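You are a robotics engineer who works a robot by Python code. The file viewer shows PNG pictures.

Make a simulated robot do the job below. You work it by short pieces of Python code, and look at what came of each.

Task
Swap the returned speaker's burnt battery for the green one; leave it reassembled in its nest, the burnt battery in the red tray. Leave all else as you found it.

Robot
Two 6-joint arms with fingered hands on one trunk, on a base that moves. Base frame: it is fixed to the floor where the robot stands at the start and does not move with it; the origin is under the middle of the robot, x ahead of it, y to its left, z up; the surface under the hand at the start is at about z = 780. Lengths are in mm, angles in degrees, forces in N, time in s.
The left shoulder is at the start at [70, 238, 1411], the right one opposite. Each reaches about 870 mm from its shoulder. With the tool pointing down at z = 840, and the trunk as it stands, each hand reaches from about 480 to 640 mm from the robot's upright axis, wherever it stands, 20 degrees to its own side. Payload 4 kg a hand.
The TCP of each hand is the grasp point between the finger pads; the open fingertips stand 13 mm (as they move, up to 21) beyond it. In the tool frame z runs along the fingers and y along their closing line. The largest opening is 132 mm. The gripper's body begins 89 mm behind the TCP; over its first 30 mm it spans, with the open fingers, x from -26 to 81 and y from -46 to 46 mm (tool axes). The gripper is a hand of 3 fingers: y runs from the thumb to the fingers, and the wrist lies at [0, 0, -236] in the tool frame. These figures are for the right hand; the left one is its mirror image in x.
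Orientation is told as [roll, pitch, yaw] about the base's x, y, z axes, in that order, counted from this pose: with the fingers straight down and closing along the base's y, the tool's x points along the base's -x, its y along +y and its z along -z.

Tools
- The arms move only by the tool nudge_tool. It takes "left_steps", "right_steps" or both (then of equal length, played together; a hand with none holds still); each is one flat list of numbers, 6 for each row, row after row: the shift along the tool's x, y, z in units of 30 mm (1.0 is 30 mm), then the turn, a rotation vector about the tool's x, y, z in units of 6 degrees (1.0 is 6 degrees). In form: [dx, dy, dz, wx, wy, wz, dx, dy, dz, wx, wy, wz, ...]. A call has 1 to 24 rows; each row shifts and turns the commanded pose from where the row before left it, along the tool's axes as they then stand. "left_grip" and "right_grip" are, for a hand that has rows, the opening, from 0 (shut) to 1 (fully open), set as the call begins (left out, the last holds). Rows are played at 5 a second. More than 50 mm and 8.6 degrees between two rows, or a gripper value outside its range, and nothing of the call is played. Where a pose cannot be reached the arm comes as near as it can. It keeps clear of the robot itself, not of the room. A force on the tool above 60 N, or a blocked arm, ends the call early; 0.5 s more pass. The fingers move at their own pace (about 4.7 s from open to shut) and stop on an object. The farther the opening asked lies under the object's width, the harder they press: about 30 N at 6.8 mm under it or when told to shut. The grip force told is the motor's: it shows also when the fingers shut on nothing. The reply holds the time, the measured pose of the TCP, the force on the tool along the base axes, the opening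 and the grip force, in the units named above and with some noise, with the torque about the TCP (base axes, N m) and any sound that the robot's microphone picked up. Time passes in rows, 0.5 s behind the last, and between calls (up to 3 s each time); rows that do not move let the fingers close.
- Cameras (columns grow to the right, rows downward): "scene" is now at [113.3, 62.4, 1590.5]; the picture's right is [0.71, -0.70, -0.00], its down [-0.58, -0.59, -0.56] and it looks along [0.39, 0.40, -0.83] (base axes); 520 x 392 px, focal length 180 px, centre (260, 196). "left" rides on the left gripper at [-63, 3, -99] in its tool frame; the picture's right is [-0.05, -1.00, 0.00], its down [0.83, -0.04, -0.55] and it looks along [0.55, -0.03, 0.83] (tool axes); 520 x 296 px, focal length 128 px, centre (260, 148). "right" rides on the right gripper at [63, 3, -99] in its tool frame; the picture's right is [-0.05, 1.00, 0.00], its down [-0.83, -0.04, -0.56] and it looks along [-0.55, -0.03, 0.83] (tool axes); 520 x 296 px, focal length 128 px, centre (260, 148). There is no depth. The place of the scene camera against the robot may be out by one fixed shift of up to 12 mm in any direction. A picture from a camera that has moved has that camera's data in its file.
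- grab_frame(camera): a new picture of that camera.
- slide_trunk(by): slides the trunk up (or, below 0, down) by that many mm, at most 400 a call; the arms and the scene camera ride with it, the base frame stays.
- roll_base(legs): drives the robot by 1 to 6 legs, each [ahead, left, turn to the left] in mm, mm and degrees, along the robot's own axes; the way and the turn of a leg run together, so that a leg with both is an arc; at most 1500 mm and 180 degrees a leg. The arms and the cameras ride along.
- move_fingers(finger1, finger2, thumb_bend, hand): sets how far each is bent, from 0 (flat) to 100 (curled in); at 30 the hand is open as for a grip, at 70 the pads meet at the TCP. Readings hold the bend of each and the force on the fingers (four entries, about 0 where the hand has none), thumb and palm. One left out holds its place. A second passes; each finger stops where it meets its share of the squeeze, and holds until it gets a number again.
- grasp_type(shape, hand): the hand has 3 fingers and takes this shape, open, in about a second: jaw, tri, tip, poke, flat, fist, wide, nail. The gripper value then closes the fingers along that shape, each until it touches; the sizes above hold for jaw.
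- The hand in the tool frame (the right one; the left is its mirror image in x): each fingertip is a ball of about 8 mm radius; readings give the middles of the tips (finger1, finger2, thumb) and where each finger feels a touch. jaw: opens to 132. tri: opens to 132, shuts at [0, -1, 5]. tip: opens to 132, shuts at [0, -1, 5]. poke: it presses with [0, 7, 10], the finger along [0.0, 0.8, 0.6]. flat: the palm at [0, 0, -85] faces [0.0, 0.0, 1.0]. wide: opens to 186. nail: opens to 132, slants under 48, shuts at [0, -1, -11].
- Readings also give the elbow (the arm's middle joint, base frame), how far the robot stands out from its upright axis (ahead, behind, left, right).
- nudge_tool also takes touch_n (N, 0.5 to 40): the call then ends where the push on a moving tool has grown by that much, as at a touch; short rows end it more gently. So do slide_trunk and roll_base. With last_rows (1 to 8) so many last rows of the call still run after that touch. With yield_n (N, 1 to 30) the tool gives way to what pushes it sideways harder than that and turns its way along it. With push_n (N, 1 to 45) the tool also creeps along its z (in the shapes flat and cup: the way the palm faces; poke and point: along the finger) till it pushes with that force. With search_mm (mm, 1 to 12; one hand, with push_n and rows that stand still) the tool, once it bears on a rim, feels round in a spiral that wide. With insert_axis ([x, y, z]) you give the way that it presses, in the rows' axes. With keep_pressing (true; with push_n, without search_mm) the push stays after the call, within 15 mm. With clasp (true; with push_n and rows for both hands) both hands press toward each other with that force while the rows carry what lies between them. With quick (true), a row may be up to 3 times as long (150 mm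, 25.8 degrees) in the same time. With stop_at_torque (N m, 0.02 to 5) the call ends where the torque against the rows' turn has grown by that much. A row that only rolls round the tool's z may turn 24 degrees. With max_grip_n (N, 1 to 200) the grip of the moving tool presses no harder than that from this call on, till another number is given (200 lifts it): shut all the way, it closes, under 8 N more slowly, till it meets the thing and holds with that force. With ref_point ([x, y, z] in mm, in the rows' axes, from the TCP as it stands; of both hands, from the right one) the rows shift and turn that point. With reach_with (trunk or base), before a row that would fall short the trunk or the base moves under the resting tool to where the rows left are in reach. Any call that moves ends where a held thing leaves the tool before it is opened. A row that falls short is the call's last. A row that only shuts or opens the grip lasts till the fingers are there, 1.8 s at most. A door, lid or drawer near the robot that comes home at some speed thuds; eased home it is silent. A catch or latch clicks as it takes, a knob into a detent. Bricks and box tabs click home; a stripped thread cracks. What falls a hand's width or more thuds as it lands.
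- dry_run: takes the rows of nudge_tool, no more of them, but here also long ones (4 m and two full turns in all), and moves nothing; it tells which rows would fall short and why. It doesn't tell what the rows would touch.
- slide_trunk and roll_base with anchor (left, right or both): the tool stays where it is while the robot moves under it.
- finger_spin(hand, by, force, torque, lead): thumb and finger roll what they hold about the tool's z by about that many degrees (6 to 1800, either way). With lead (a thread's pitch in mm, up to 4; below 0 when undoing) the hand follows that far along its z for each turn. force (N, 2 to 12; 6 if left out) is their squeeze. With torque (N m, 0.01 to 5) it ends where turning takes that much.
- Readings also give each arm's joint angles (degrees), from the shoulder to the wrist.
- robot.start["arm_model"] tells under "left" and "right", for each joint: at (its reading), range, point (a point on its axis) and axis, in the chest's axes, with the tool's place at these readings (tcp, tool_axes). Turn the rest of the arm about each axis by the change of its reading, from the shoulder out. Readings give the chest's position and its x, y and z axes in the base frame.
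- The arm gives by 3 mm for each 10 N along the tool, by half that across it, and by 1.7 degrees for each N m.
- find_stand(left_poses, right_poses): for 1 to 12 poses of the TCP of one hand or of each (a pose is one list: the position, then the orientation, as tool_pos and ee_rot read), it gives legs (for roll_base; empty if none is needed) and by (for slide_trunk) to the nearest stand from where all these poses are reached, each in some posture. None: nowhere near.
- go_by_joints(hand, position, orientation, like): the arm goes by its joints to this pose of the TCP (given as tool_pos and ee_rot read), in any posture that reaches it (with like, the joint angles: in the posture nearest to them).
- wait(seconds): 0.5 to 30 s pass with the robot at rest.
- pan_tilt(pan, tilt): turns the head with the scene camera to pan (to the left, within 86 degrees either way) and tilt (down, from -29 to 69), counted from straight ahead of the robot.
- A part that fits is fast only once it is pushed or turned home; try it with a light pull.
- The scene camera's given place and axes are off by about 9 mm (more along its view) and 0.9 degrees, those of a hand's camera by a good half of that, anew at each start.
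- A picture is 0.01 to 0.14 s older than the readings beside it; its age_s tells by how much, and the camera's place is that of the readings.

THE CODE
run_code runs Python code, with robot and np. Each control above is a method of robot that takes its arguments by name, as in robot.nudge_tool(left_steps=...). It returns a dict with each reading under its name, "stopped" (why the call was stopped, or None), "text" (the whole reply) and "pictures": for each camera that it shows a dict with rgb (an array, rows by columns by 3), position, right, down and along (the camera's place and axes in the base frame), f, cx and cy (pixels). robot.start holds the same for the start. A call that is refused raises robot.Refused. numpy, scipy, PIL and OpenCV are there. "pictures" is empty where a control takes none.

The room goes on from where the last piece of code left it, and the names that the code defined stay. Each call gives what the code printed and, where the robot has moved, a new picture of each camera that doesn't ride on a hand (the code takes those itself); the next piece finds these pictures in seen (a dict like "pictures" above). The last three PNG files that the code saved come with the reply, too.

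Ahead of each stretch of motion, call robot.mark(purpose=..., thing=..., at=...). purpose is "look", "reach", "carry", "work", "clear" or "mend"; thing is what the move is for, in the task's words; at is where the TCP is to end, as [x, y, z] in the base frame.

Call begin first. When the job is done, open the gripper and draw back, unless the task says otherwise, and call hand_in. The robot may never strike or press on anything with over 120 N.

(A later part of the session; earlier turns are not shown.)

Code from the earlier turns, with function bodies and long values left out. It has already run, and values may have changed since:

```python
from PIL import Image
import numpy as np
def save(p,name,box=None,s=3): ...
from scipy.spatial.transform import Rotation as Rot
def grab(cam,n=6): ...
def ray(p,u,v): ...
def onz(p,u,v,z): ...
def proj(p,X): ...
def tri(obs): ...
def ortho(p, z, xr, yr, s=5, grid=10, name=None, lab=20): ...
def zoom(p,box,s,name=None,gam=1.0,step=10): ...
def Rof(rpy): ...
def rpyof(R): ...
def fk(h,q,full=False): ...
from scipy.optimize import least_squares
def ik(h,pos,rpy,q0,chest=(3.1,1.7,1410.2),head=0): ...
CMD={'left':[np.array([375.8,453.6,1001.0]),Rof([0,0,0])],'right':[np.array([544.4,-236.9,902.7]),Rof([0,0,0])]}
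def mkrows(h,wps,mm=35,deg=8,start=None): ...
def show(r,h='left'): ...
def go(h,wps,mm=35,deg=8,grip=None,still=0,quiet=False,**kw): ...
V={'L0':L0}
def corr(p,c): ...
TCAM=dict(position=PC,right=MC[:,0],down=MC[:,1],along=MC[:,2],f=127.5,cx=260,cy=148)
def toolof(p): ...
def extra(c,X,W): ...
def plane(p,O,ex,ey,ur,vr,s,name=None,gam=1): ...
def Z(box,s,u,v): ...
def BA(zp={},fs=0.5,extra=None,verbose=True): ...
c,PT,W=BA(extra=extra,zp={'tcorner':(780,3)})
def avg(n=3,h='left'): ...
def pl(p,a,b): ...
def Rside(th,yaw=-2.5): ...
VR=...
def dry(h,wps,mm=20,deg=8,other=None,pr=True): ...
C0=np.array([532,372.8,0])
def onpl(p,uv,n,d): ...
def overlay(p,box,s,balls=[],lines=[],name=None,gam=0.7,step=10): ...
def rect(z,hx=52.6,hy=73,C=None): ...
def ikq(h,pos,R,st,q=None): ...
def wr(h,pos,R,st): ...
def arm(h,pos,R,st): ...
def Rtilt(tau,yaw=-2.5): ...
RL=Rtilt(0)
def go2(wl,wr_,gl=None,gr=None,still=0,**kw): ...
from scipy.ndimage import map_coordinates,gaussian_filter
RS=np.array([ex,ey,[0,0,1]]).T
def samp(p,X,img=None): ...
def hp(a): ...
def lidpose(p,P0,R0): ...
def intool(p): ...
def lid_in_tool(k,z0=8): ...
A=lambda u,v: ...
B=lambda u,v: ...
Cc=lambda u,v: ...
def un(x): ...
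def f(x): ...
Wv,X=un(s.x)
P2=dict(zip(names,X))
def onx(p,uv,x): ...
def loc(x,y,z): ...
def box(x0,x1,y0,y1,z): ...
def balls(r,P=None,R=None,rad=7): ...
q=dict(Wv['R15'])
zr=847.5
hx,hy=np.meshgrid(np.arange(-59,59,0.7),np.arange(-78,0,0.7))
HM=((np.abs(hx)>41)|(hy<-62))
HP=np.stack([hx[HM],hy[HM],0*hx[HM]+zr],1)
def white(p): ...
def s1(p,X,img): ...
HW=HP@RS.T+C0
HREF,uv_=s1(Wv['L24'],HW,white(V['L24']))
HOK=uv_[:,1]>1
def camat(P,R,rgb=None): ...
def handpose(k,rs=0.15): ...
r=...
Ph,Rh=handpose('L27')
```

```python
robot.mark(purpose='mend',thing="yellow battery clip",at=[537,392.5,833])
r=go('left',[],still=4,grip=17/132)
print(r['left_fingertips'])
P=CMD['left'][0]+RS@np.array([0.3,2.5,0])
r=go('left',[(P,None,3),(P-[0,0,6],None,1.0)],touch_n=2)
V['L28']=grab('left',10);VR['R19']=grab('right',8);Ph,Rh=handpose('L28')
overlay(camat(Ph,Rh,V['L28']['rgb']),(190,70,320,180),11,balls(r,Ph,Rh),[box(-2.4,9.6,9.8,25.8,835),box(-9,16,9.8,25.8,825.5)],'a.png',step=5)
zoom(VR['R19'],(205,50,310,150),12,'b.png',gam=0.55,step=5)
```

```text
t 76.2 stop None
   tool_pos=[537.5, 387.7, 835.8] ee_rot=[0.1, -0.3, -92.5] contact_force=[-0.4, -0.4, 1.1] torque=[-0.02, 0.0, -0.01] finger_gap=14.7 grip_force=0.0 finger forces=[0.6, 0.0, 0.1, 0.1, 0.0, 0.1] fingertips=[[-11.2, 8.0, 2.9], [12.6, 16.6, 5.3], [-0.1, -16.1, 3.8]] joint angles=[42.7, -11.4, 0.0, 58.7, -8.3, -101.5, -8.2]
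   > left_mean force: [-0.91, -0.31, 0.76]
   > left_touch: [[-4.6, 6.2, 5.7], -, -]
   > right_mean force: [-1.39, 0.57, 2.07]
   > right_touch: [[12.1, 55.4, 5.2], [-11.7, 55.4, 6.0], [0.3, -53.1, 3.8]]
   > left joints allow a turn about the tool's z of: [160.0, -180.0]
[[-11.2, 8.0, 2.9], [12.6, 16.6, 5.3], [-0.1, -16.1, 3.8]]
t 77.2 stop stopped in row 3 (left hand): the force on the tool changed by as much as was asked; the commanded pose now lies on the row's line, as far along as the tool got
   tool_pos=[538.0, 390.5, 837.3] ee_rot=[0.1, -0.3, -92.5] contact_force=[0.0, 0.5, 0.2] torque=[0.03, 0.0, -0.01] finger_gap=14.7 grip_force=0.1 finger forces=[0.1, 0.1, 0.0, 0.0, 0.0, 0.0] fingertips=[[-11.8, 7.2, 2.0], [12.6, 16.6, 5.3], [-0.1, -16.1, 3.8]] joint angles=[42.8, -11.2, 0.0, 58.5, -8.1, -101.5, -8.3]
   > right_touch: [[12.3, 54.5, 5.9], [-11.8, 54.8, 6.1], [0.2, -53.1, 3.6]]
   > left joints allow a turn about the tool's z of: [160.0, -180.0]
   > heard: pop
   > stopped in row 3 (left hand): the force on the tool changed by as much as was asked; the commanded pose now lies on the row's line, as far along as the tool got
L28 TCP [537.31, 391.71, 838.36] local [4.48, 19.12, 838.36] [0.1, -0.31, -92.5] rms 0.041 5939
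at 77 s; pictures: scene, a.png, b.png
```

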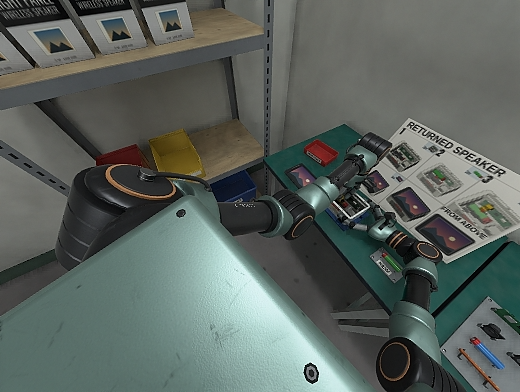

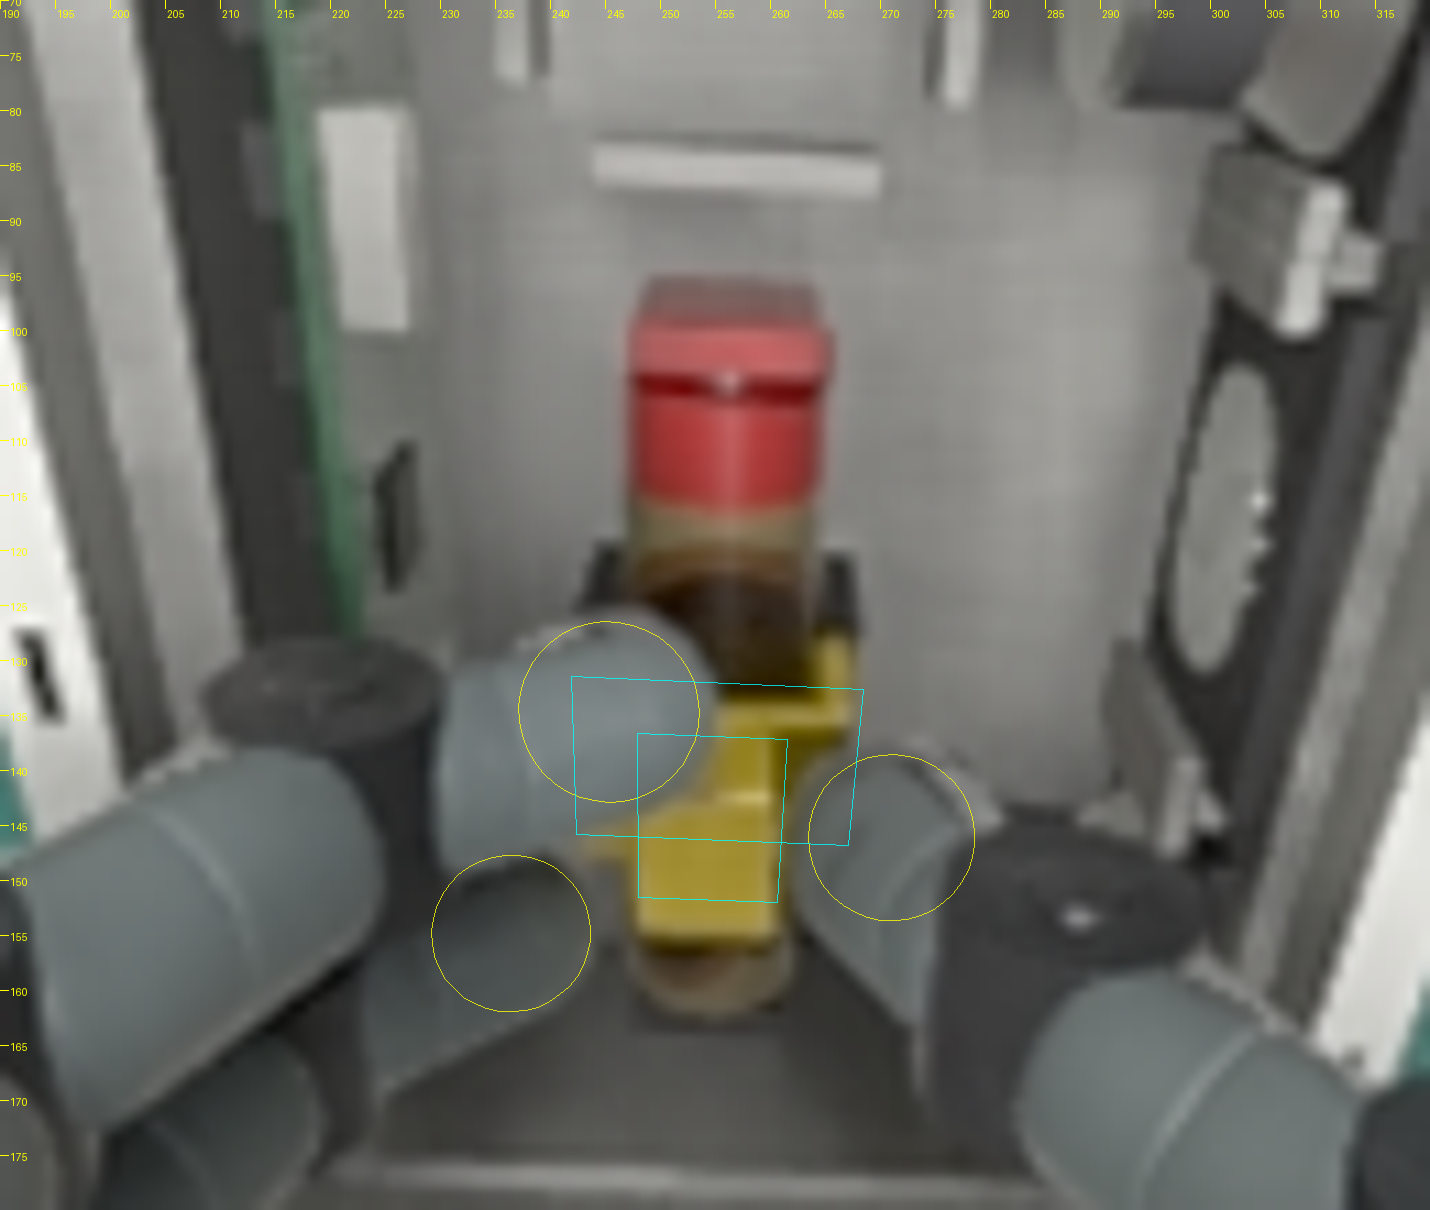

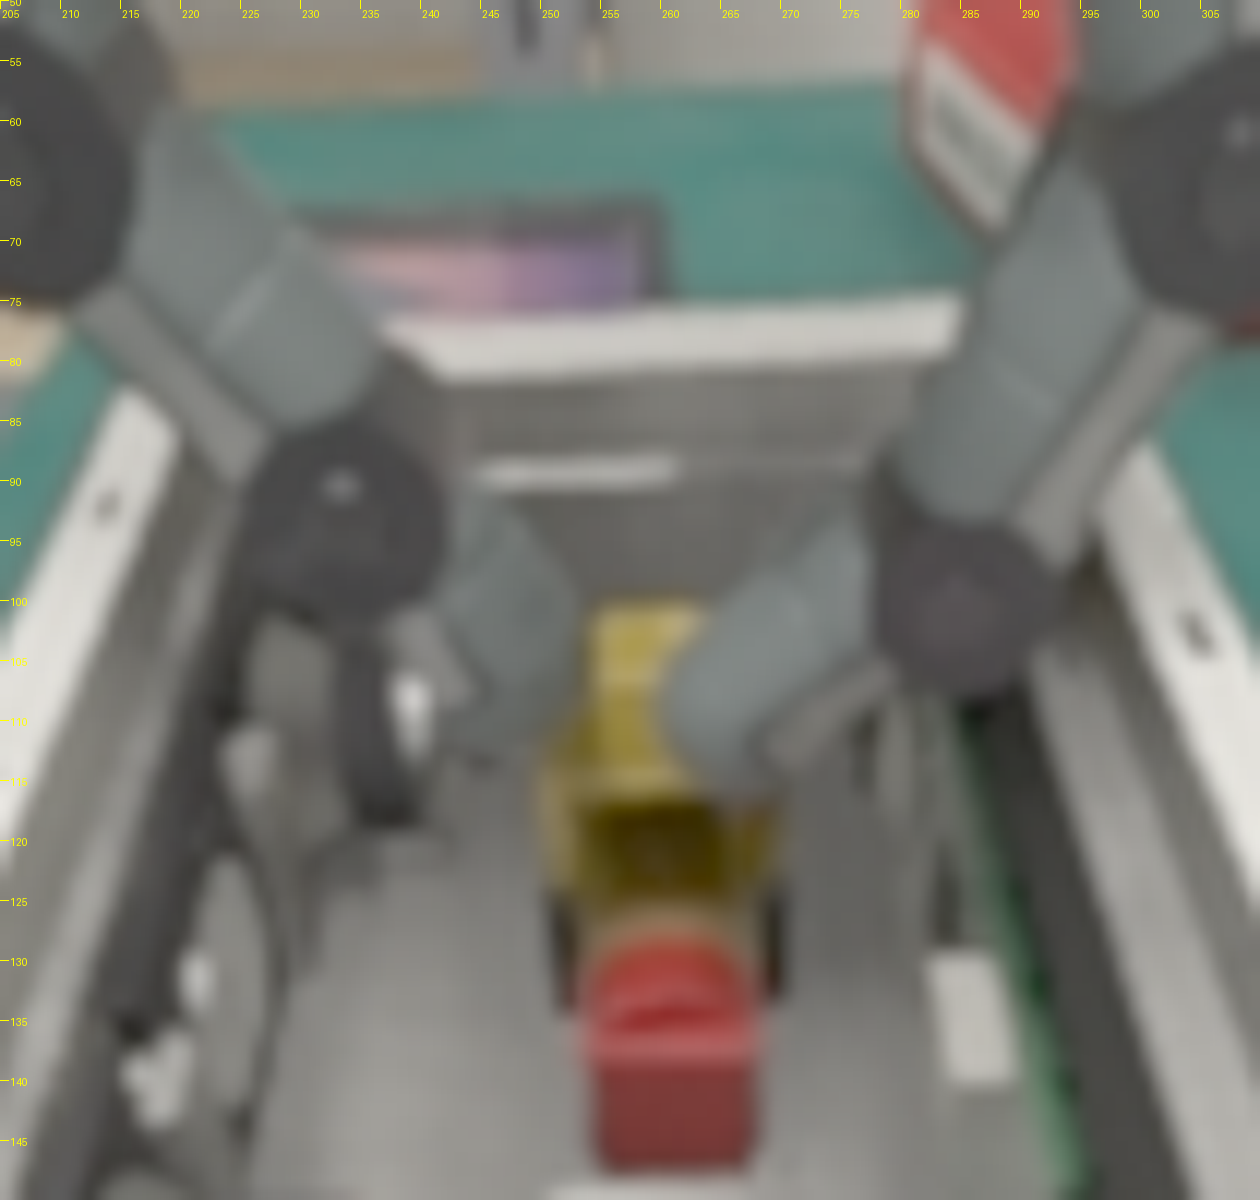

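```python
def edges(p,k,z):
    img=V[k]['rgb'].min(2).astype(float);out=[]
    for yy in (-25,-20,-10,-5,5):
        xs=np.arange(-62,62,0.05);g=s1(p,np.array([loc(x,yy,z) for x in xs]),img)[0]
        m=g>(np.percentile(g,95)+np.median(g[:60]))/2
        out.append([xs[np.argmax(m)],xs[len(m)-1-np.argmax(m[::-1])]])
    return np.array(out)
for k in ('L23','L24','L25'):
    e=edges(camat(*handpose(k)),k,847.5);print(np.round(e,1).tolist(),np.median(e[:,1]-e[:,0]))
ortho(Wv['L24'],847.5,(465,600),(285,460),8,name='a.png')
```

```text
L23 TCP [529.44, 432.41, 881.53] local [-5.16, 59.44, 881.53] [0.23, -0.29, -92.68] rms 0.053 2817
[[-53.2, 52.7], [-53.1, 52.7], [-53.2, 52.8], [-53.3, 52.8], [-53.4, 52.9]] 105.94999999999398
L24 TCP [536.06, 394.94, 870.0] local [3.09, 22.3, 870.0] [0.24, -0.32, -92.53] rms 0.0 7058
[[-53.4, 52.9], [-53.3, 52.9], [-53.2, 52.9], [-53.3, 52.9], [-53.2, 52.7]] 106.19999999999396
L25 TCP [536.44, 391.7, 853.21] local [3.61, 19.08, 853.21] [0.24, -0.36, -92.49] rms 0.042 7251
[[-53.3, 52.9], [-53.3, 52.8], [-53.2, 52.9], [-53.3, 52.8], [-53.3, 52.8]] 106.09999999999397
at 77 s; pictures: a.png
```

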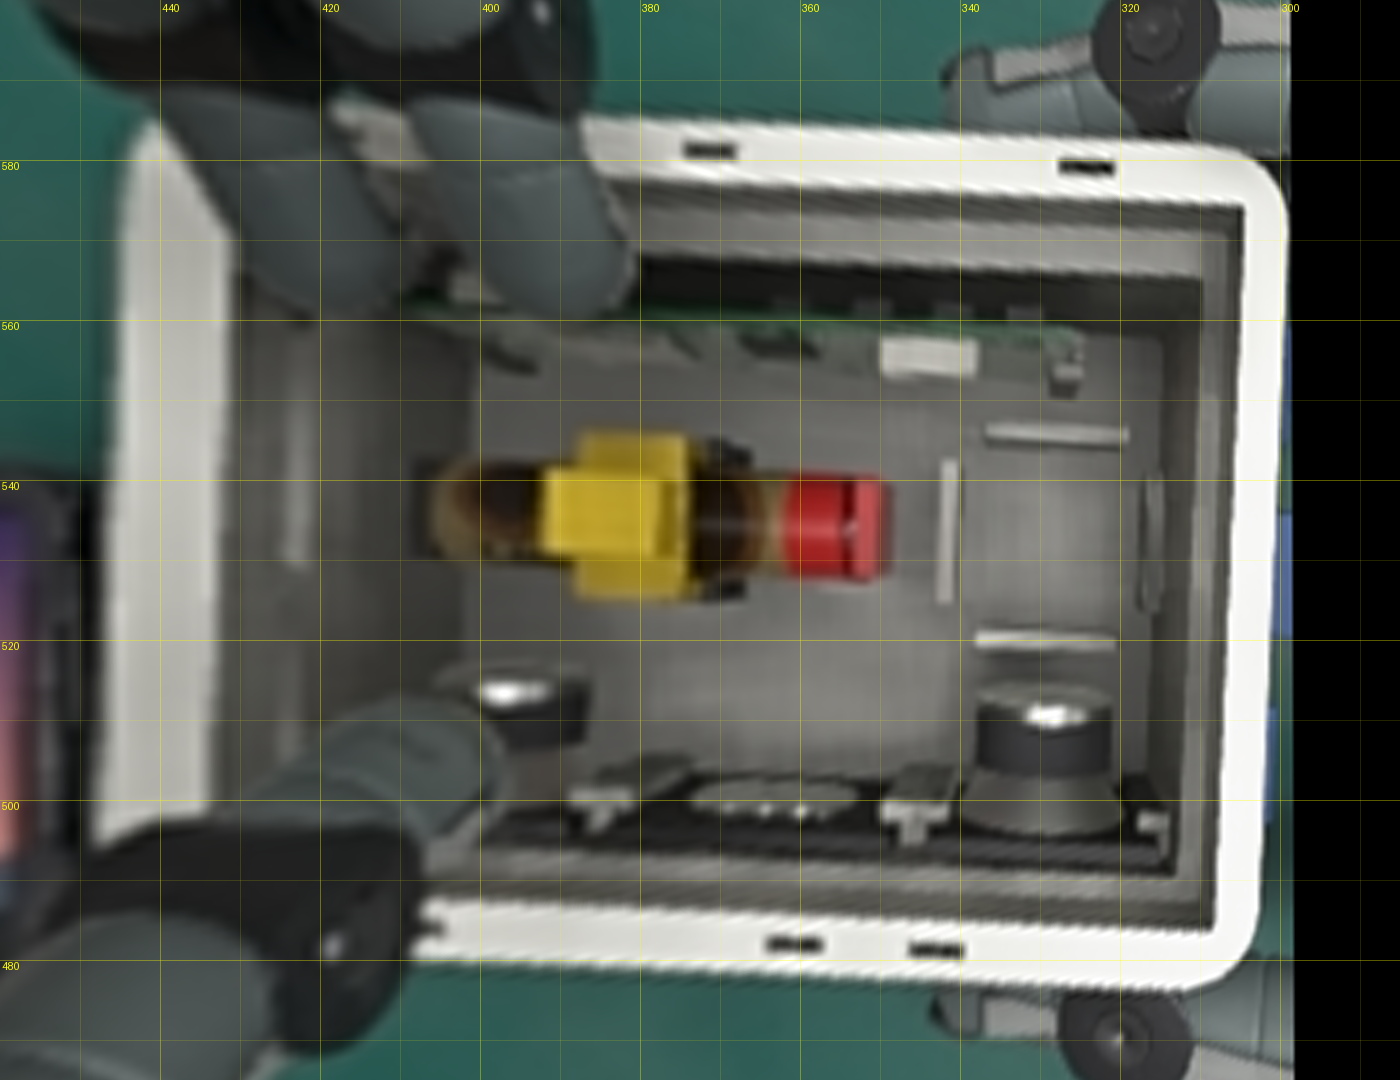

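```python
SC=1.017;O24=Wv['L24']['position'].copy()
HW=O24+(HP@RS.T+C0-O24)*SC
P2s={n:O24+(v-O24)*SC for n,v in P2.items()}
RC=dict(Wv['R15']);RC['position']=O24+(RC['position']-O24)*SC
for n in ['tabFR','tabNL','shFR','shNL','redFR','redNL','band','batend','rimFR','rimNL','conn']: print(n,RS.T@(P2s[n]-C0))
HPz={k:handpose(k) for k in ('L23','L24','L25','L26','L27','L28')}
def clipm(al=0,dx=0,dy=0,dz=0,cx=3.7,cy=19.3,top=831.8,leg=19):
    L=[];piv=np.array([cx,cy+8,top-leg]);Rr=Rot.from_euler('x',-al,degrees=True).as_matrix()
    def T(p): return loc(*(piv+Rr@(np.array(p)+[cx,cy,top]-piv)+[dx,dy,dz]))
    for hx_,z in ((6,0),(12.6,-9.5)):
        L.append([T((a_*hx_,b_*8,z)) for a_,b_ in [(1,1),(1,-1),(-1,-1),(-1,1),(1,1)]])
    for sx in (1,-1): L.append([T((sx*12.6,-8,-9.5)),T((sx*12.6,-8,-leg)),T((sx*9.8,-8,-leg)),T((sx*9.8,-8,-12.5)),T((0,-8,-12.5))])
    return L
def rcam(k): q=dict(RC);q['rgb']=VR[k]['rgb'];return q
def lcam(k): return camat(*HPz[k],V[k]['rgb'])
def mont(ims,name,cols=None):
    cols=cols or len(ims);w=max(i.width for i in ims);h=max(i.height for i in ims)
    M=Image.new('RGB',(w*cols,h*((len(ims)+cols-1)//cols)))
    for i,im in enumerate(ims): M.paste(im,(w*(i%cols),h*(i//cols)))
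    M.save(name)
mont([overlay(lcam('L23'),(228,65,268,110),12,lines=clipm(),step=5),overlay(lcam('L25'),(235,110,275,155),12,lines=clipm(),step=5),overlay(lcam('L26'),(235,118,275,163),12,lines=clipm(),step=5),overlay(rcam('R15'),(240,95,280,140),12,lines=clipm(),gam=.5,step=5),
overlay(lcam('L28'),(235,118,275,163),12,lines=clipm(15),step=5),overlay(rcam('R19'),(240,95,280,140),12,lines=clipm(15),gam=.5,step=5)],'a.png',3)
```

```text
tabFR [  9.7  11.4 831.3]
tabNL [ -2.5  26.9 833.8]
shFR [ 16.4  10.7 822.3]
shNL [ -8.9  26.4 824.2]
redFR [ 12.  -17.8 816.4]
redNL [ -4.3 -14.2 815.7]
band [  3.1  -3.5 819.4]
batend [  3.5  50.8 820. ]
rimFR [ 46.  -66.8 845.6]
rimNL [-46.8  61.6 844.5]
conn [ 26.4 -33.  827.5]
L23 TCP [529.32, 433.06, 881.72] local [-5.31, 60.08, 881.72] [0.23, -0.3, -92.68] rms 0.053 2862
L24 TCP [536.06, 394.94, 870.0] local [3.09, 22.3, 870.0] [0.24, -0.32, -92.53] rms 0.0 7058
L25 TCP [536.45, 391.65, 852.93] local [3.62, 19.02, 852.93] [0.24, -0.36, -92.49] rms 0.041 7248
L26 TCP [536.78, 389.67, 837.09] local [4.04, 17.07, 837.09] [0.26, -0.34, -92.48] rms 0.054 6137
L27 TCP [535.81, 389.75, 837.45] local [3.07, 17.1, 837.45] [0.11, -0.34, -92.5] rms 0.048 6640
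L28 TCP [537.33, 391.65, 837.82] local [4.51, 19.07, 837.82] [0.1, -0.31, -92.5] rms 0.041 5958
at 77 s; pictures: a.png
```

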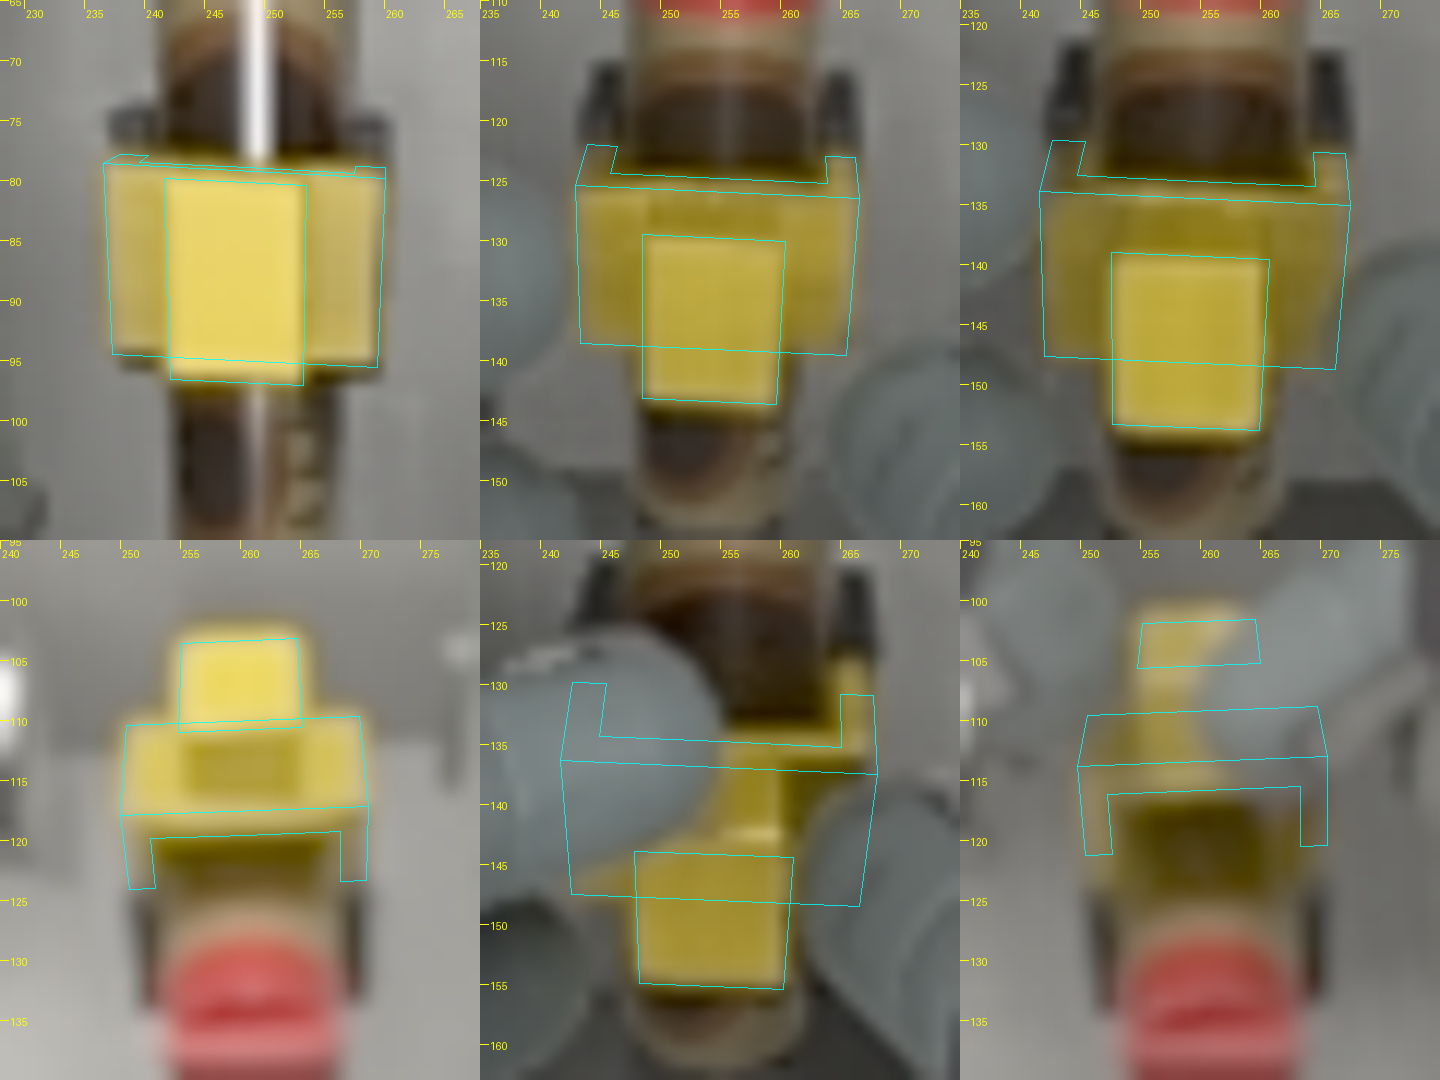

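```python
CMD['left']=[HPz['L28'][0].copy(),HPz['L28'][1].copy()]
robot.mark(purpose='mend',thing="yellow battery clip",at=[537,396,835])
r=go('left',[(loc(4.5,18,848),None,6),(loc(4.2,29,867),Rtilt(10),10)],deg=6)
r=robot.grasp_type(shape='jaw',hand='left');show(r)
V['L29']=grab('left',10);VR['R20']=grab('right',10);HPz['L29']=handpose('L29')
r=go('left',[],still=3,grip=21/132)
V['L30']=grab('left',10);VR['R21']=grab('right',10);HPz['L30']=handpose('L30')
uv=proj(lcam('L29'),loc(3.7,21,824)).astype(int)
mont([overlay(lcam('L29'),(uv[0]-20,uv[1]-22,uv[0]+20,uv[1]+23),14,lines=clipm(11,dz=0.7),step=5),overlay(rcam('R20'),(240,95,280,140),14,lines=clipm(11,dz=0.7),gam=.5,step=5)],'a.png')
zoom(VR['R21'],(170,0,345,170),7,'b.png',gam=0.6);zoom(V['L30'],(130,50,390,210),6,'c.png',gam=0.6)
```

```text
t 78.6 stop None
   tool_pos=[538.4, 400.6, 866.2] ee_rot=[-0.1, -9.6, -92.7] contact_force=[0.8, 0.2, -0.3] torque=[0.02, 0.01, -0.01] finger_gap=15.6 grip_force=0.1 finger forces=[0.1, 0.1, 0.0, 0.1, 0.0, 0.0] fingertips=[[-11.5, 16.2, 5.1], [12.6, 16.6, 5.3], [0.4, -18.0, 4.6]] joint angles=[45.8, -5.9, 0.0, 59.1, 5.6, -106.6, -8.6]
   > right_touch: [[12.4, 55.1, 5.7], [-11.6, 55.3, 5.3], [0.1, -52.8, 3.0]]
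   > left joints allow a turn about the tool's z of: [160.0, -180.0]
t 79.5 stop None
   tool_pos=[538.4, 400.4, 865.9] ee_rot=[-0.1, -9.6, -92.7] contact_force=[-0.8, -0.5, 0.7] torque=[0.02, -0.02, -0.02] finger_gap=131.5 grip_force=0.1 finger forces=[0.0, 0.1, 0.0, 0.0, 0.0, 0.0] fingertips=[[-11.7, 71.8, 6.0], [11.4, 71.4, 6.2], [-0.2, -72.8, 5.3]] joint angles=[45.8, -5.9, 0.0, 59.0, 5.5, -106.5, -8.6]
   > right_touch: [[12.2, 55.0, 6.4], [-11.9, 54.7, 6.2], [-0.6, -52.3, 4.0]]
L29 TCP [537.44, 402.12, 866.96] local [4.16, 29.53, 866.96] [-0.17, -9.6, -92.45] rms 0.058 7402
t 82.5 stop None
   tool_pos=[538.4, 400.4, 865.9] ee_rot=[-0.1, -9.6, -92.7] contact_force=[-0.7, 0.9, -0.4] torque=[0.01, 0.01, -0.03] finger_gap=21.1 grip_force=0.0 finger forces=[0.1, 0.0, 0.0, 0.1, 0.1, 0.0] fingertips=[[-11.9, 17.7, 5.2], [11.2, 18.1, 5.2], [-0.4, -18.2, 3.2]] joint angles=[45.8, -5.9, 0.0, 59.0, 5.5, -106.5, -8.6]
   > left_mean force: [-0.02, -0.01, -0.05]
   > right_mean force: [-1.78, 0.15, 2.4]
   > right_touch: [[11.7, 54.9, 5.9], [-12.4, 54.3, 5.7], [0.1, -52.8, 4.7]]
   > left joints allow a turn about the tool's z of: [160.0, -180.0]
L30 TCP [537.47, 402.04, 866.99] local [4.19, 29.46, 866.99] [-0.18, -9.57, -92.45] rms 0.059 7402
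at 83 s; pictures: scene, a.png, b.png, c.png
```

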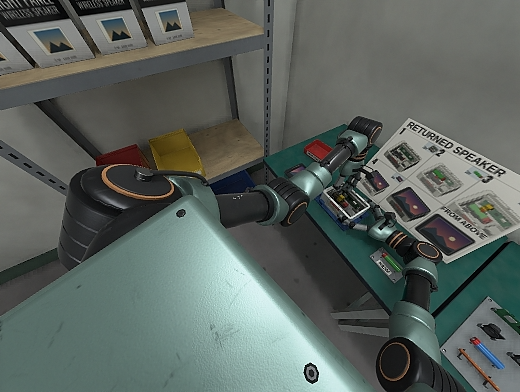

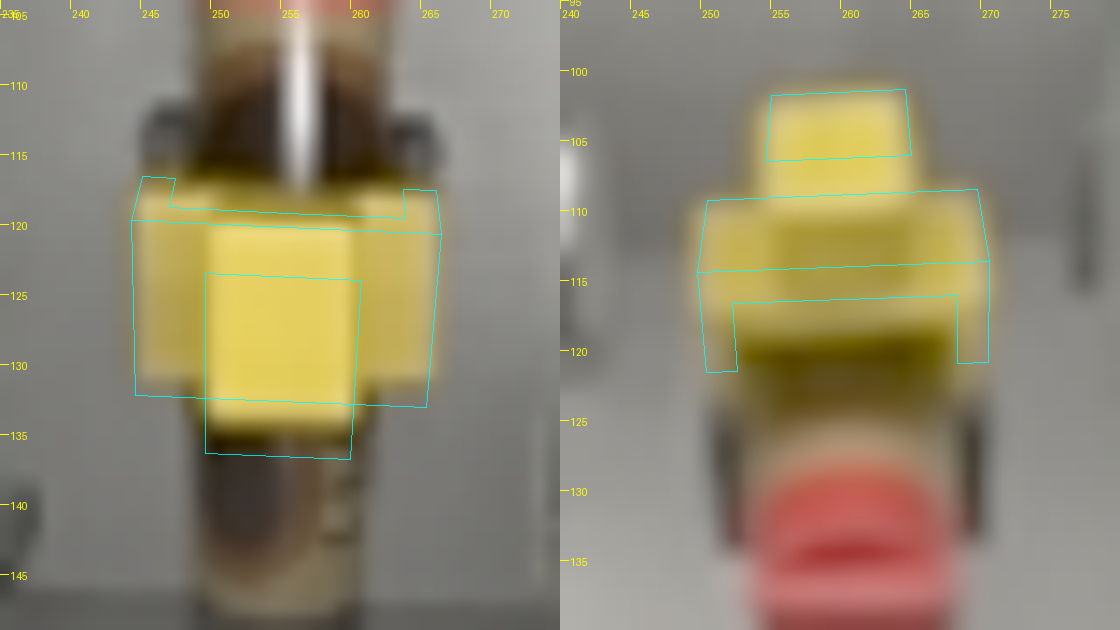

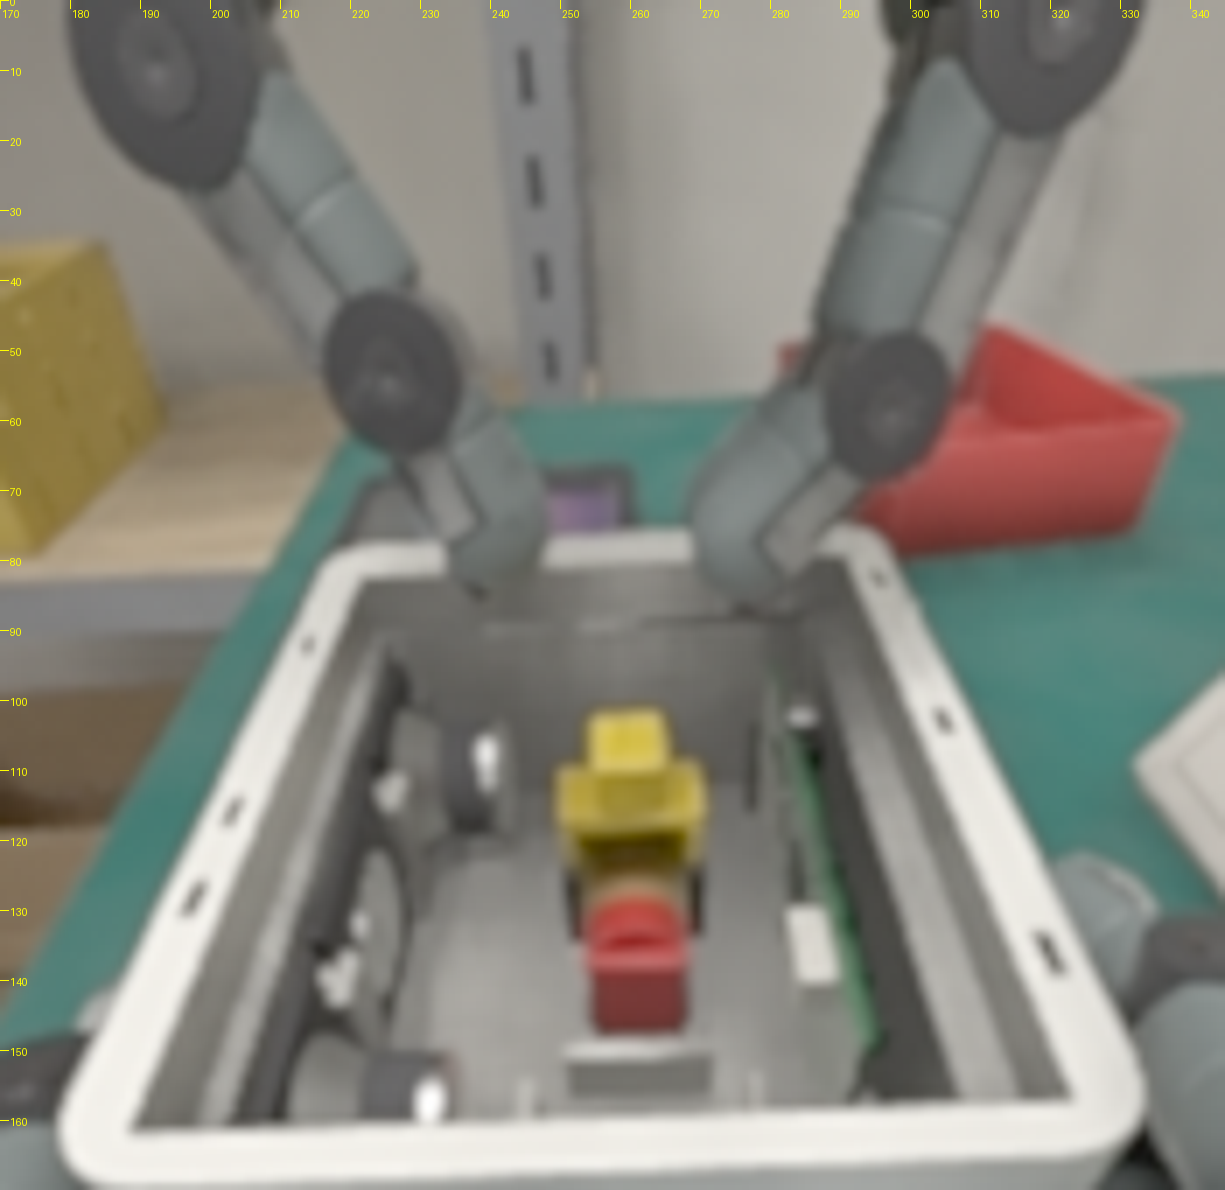

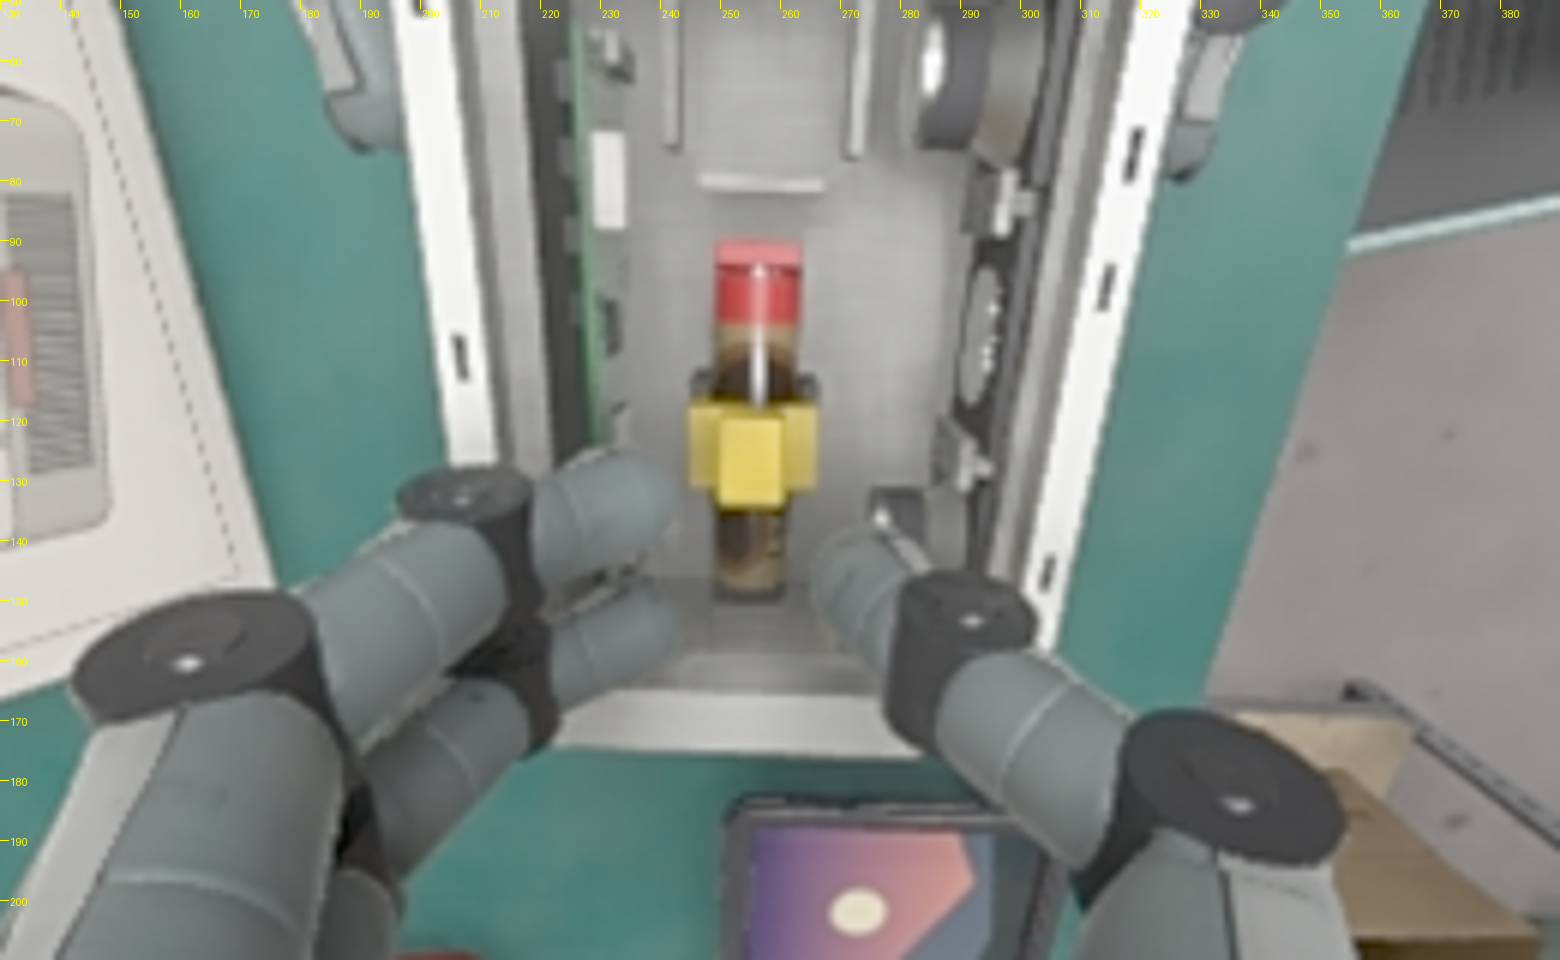

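```python
CMD['left']=[HPz['L30'][0].copy(),HPz['L30'][1].copy()]
robot.mark(purpose='reach',thing="yellow battery clip",at=[536.5,392.3,834.5])
r=go('left',[(loc(3.8,19.7,849),RL,6)],deg=3,grip=17/132,still=1)
V['L31']=grab('left',10);HPz['L31']=handpose('L31')
CMD['left']=[HPz['L31'][0].copy(),HPz['L31'][1].copy()]
r=go('left',[(loc(3.8,19.7,839),None,4),(loc(3.8,19.7,833.5),None,1.1)],touch_n=2)
V['L32']=grab('left',10);VR['R22']=grab('right',10);HPz['L32']=handpose('L32')
mont([overlay(lcam('L31'),(225,112,285,167),12,lines=clipm(0,dz=0.6),step=5),overlay(lcam('L32'),(225,118,285,173),12,lines=clipm(0,dz=0.6),step=5),overlay(rcam('R22'),(230,85,290,140),12,lines=clipm(0,dz=0.6),gam=.5,step=5),overlay(rcam('R20'),(230,85,290,140),12,lines=clipm(0,dz=0.6),gam=.5,step=5)],'a.png',2)
```

```text
t 83.8 stop None
   tool_pos=[536.9, 391.6, 846.8] ee_rot=[0.1, -0.3, -92.6] contact_force=[0.0, 0.6, -0.5] torque=[-0.02, 0.01, -0.01] finger_gap=18.2 grip_force=0.1 finger forces=[0.0, 0.0, 0.0, 0.0, 0.0, 0.0] fingertips=[[-11.4, 16.3, 5.0], [12.0, 16.6, 5.0], [-0.3, -18.4, 3.9]] joint angles=[42.9, -11.2, 0.0, 60.3, -8.1, -103.4, -8.5]
   > right_touch: [[11.9, 55.5, 6.6], [-11.1, 54.9, 5.4], [-0.1, -53.1, 3.6]]
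   > left joints allow a turn about the tool's z of: [160.0, -180.0]
L31 TCP [536.14, 392.89, 848.42] local [3.26, 20.26, 848.42] [0.18, -0.34, -92.42] rms 0.037 6315
t 85.9 stop None
   tool_pos=[536.7, 392.6, 833.8] ee_rot=[0.1, -0.3, -92.6] contact_force=[0.3, -1.0, 0.5] torque=[0.02, -0.02, -0.01] finger_gap=17.9 grip_force=0.0 finger forces=[0.0, 0.1, 0.0, 0.1, 0.0, 0.1] fingertips=[[-11.4, 16.3, 5.0], [12.0, 16.6, 5.0], [-0.3, -18.4, 3.9]] joint angles=[42.5, -11.1, 0.0, 58.4, -8.0, -101.2, -8.3]
   > right_touch: [[11.2, 55.2, 5.7], [-12.0, 54.6, 5.7], [-0.1, -53.4, 4.3]]
   > left joints allow a turn about the tool's z of: [160.0, -180.0]
L32 TCP [536.26, 392.43, 834.36] local [3.4, 19.8, 834.36] [-0.07, -0.36, -92.43] rms 0.048 5687
at 86 s; pictures: scene, a.png
```

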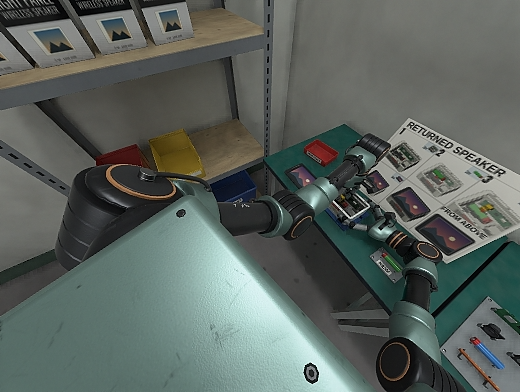

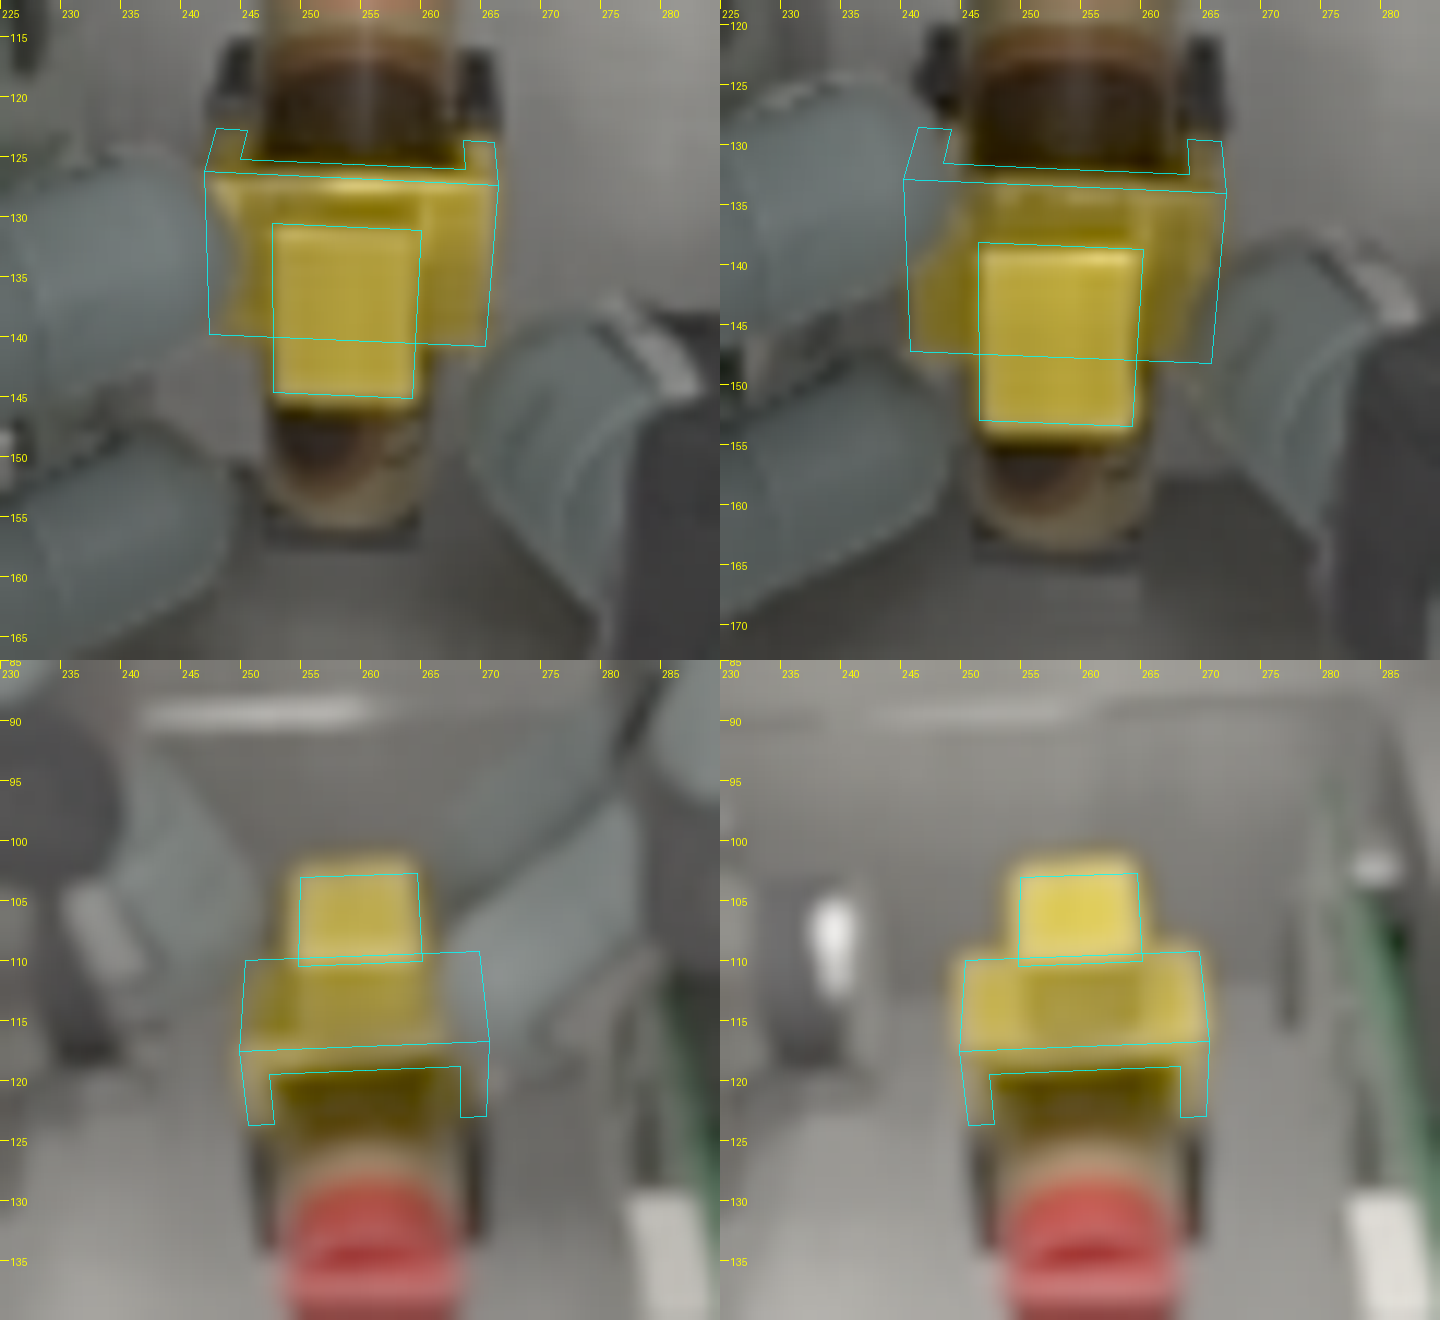

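```python
CMD['left']=[HPz['L32'][0].copy(),HPz['L32'][1].copy()]
r=go('left',[],still=6,grip=0.0,max_grip_n=7)
V['L33']=grab('left',10);VR['R23']=grab('right',10);HPz['L33']=handpose('L33')
mont([overlay(lcam('L33'),(225,118,285,173),12,lines=clipm(0,dz=0.6),step=5),overlay(rcam('R23'),(230,85,290,140),12,lines=clipm(0,dz=0.6),gam=.5,step=5)],'a.png',2)
```

```text
t 87.8 stop None
   tool_pos=[536.8, 390.9, 834.4] ee_rot=[0.1, -0.3, -92.6] contact_force=[0.5, -0.3, 0.2] torque=[-0.04, -0.04, -0.03] finger_gap=11.4 grip_force=6.7 finger forces=[3.1, 2.5, 0.1, 0.1, 7.1, 0.0] fingertips=[[-12.0, 13.8, 5.6], [12.2, 14.5, 4.5], [0.1, -13.3, 4.2]] joint angles=[42.6, -11.1, 0.0, 58.4, -8.0, -101.1, -8.3]
   > left_mean force: [0.15, 0.11, 0.18]
   > left_touch: [[-6.8, 12.7, 14.3], [8.0, 13.2, 13.8], [-0.2, -7.5, 6.6]]
   > right_mean force: [-1.84, 0.08, 2.44]
   > right_touch: [[12.1, 54.3, 6.1], [-12.1, 54.9, 6.1], [-0.2, -53.7, 4.1]]
   > left joints allow a turn about the tool's z of: [160.0, -180.0]
L33 TCP [536.61, 391.83, 834.42] local [3.78, 19.21, 834.42] [0.03, -0.36, -92.46] rms 0.047 5636
at 88 s; pictures: scene, a.png
```

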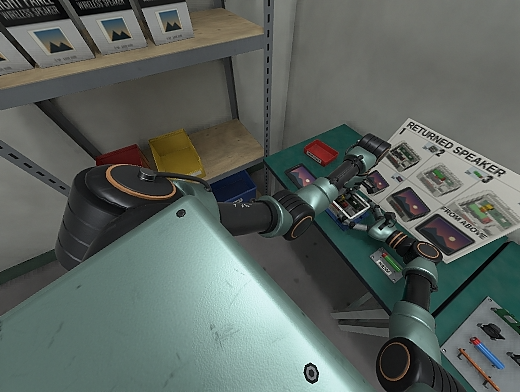

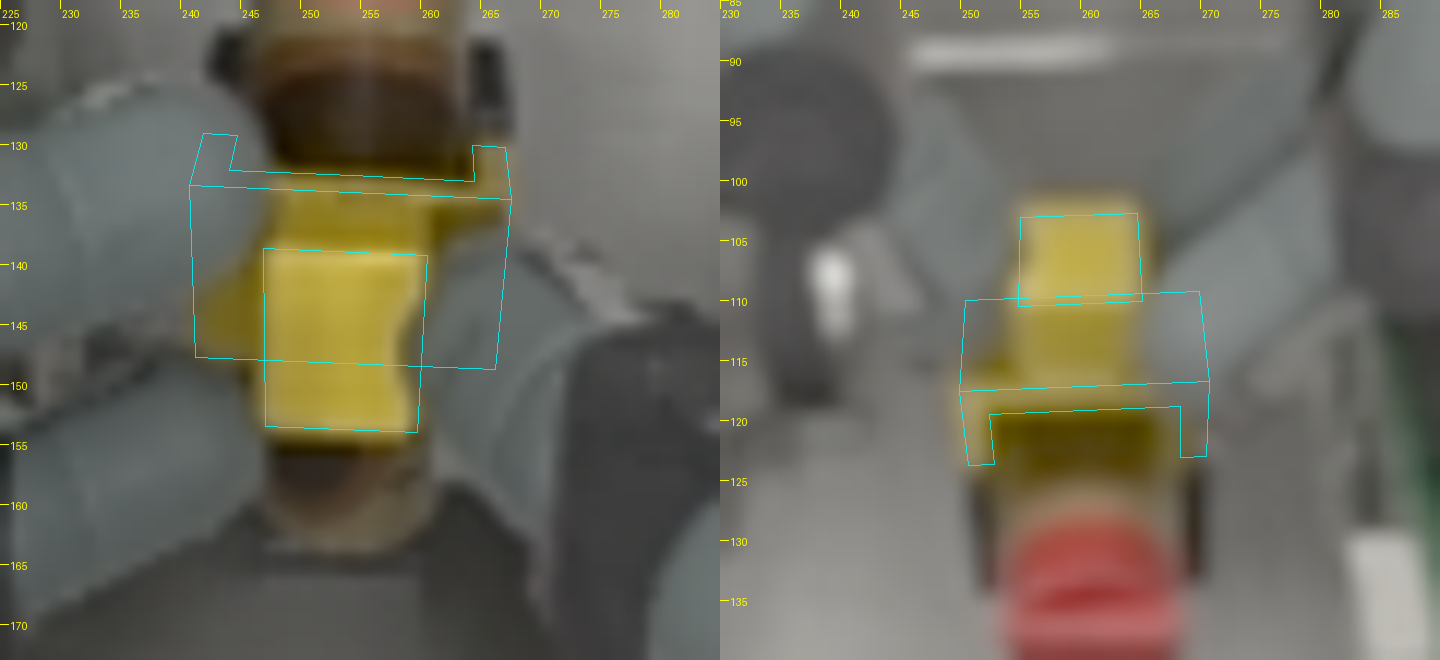

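```python
CLIP0=[HPz['L33'][0].copy(),HPz['L33'][1].copy()]
robot.mark(purpose='carry',thing="yellow battery clip",at=[450,470,810])
r=go('left',[(CMD['left'][0]+[0,0,10],None,2.5),(CMD['left'][0]+[0,0,24],None,5)],touch_n=6)
V['L34']=grab('left',10);VR['R24']=grab('right',10);HPz['L34']=handpose('L34')
d=RS.T@(HPz['L34'][0]-HPz['L33'][0]);m=clipm(0,d[0],d[1],d[2]+0.6)
mont([overlay(lcam('L34'),(225,108,285,173),12,lines=m,step=5),overlay(rcam('R24'),(230,70,290,140),12,lines=m,gam=.5,step=5)],'a.png',2)
```

```text
t 89.6 stop None
   tool_pos=[537.1, 389.9, 856.8] ee_rot=[0.1, -0.3, -92.6] contact_force=[0.8, -0.5, 0.5] torque=[0.01, -0.02, -0.03] finger_gap=11.4 grip_force=6.7 finger forces=[2.9, 2.5, 0.0, 0.0, 7.1, 0.1] fingertips=[[-12.0, 13.8, 5.6], [12.2, 14.5, 4.5], [0.1, -13.3, 4.2]] joint angles=[43.5, -11.5, 0.0, 61.1, -8.3, -104.8, -8.5]
   > left_touch: [[-7.6, 11.9, 14.0], [7.2, 13.2, 13.8], [0.3, -7.5, 7.1]]
   > right_touch: [[11.5, 55.4, 5.6], [-12.3, 54.8, 5.4], [-0.2, -53.5, 4.1]]
   > left joints allow a turn about the tool's z of: [160.0, -180.0]
L34 TCP [536.95, 391.39, 858.36] local [4.13, 18.79, 858.36] [0.3, -0.41, -92.39] rms 0.033 7402
at 90 s; pictures: scene, a.png
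```

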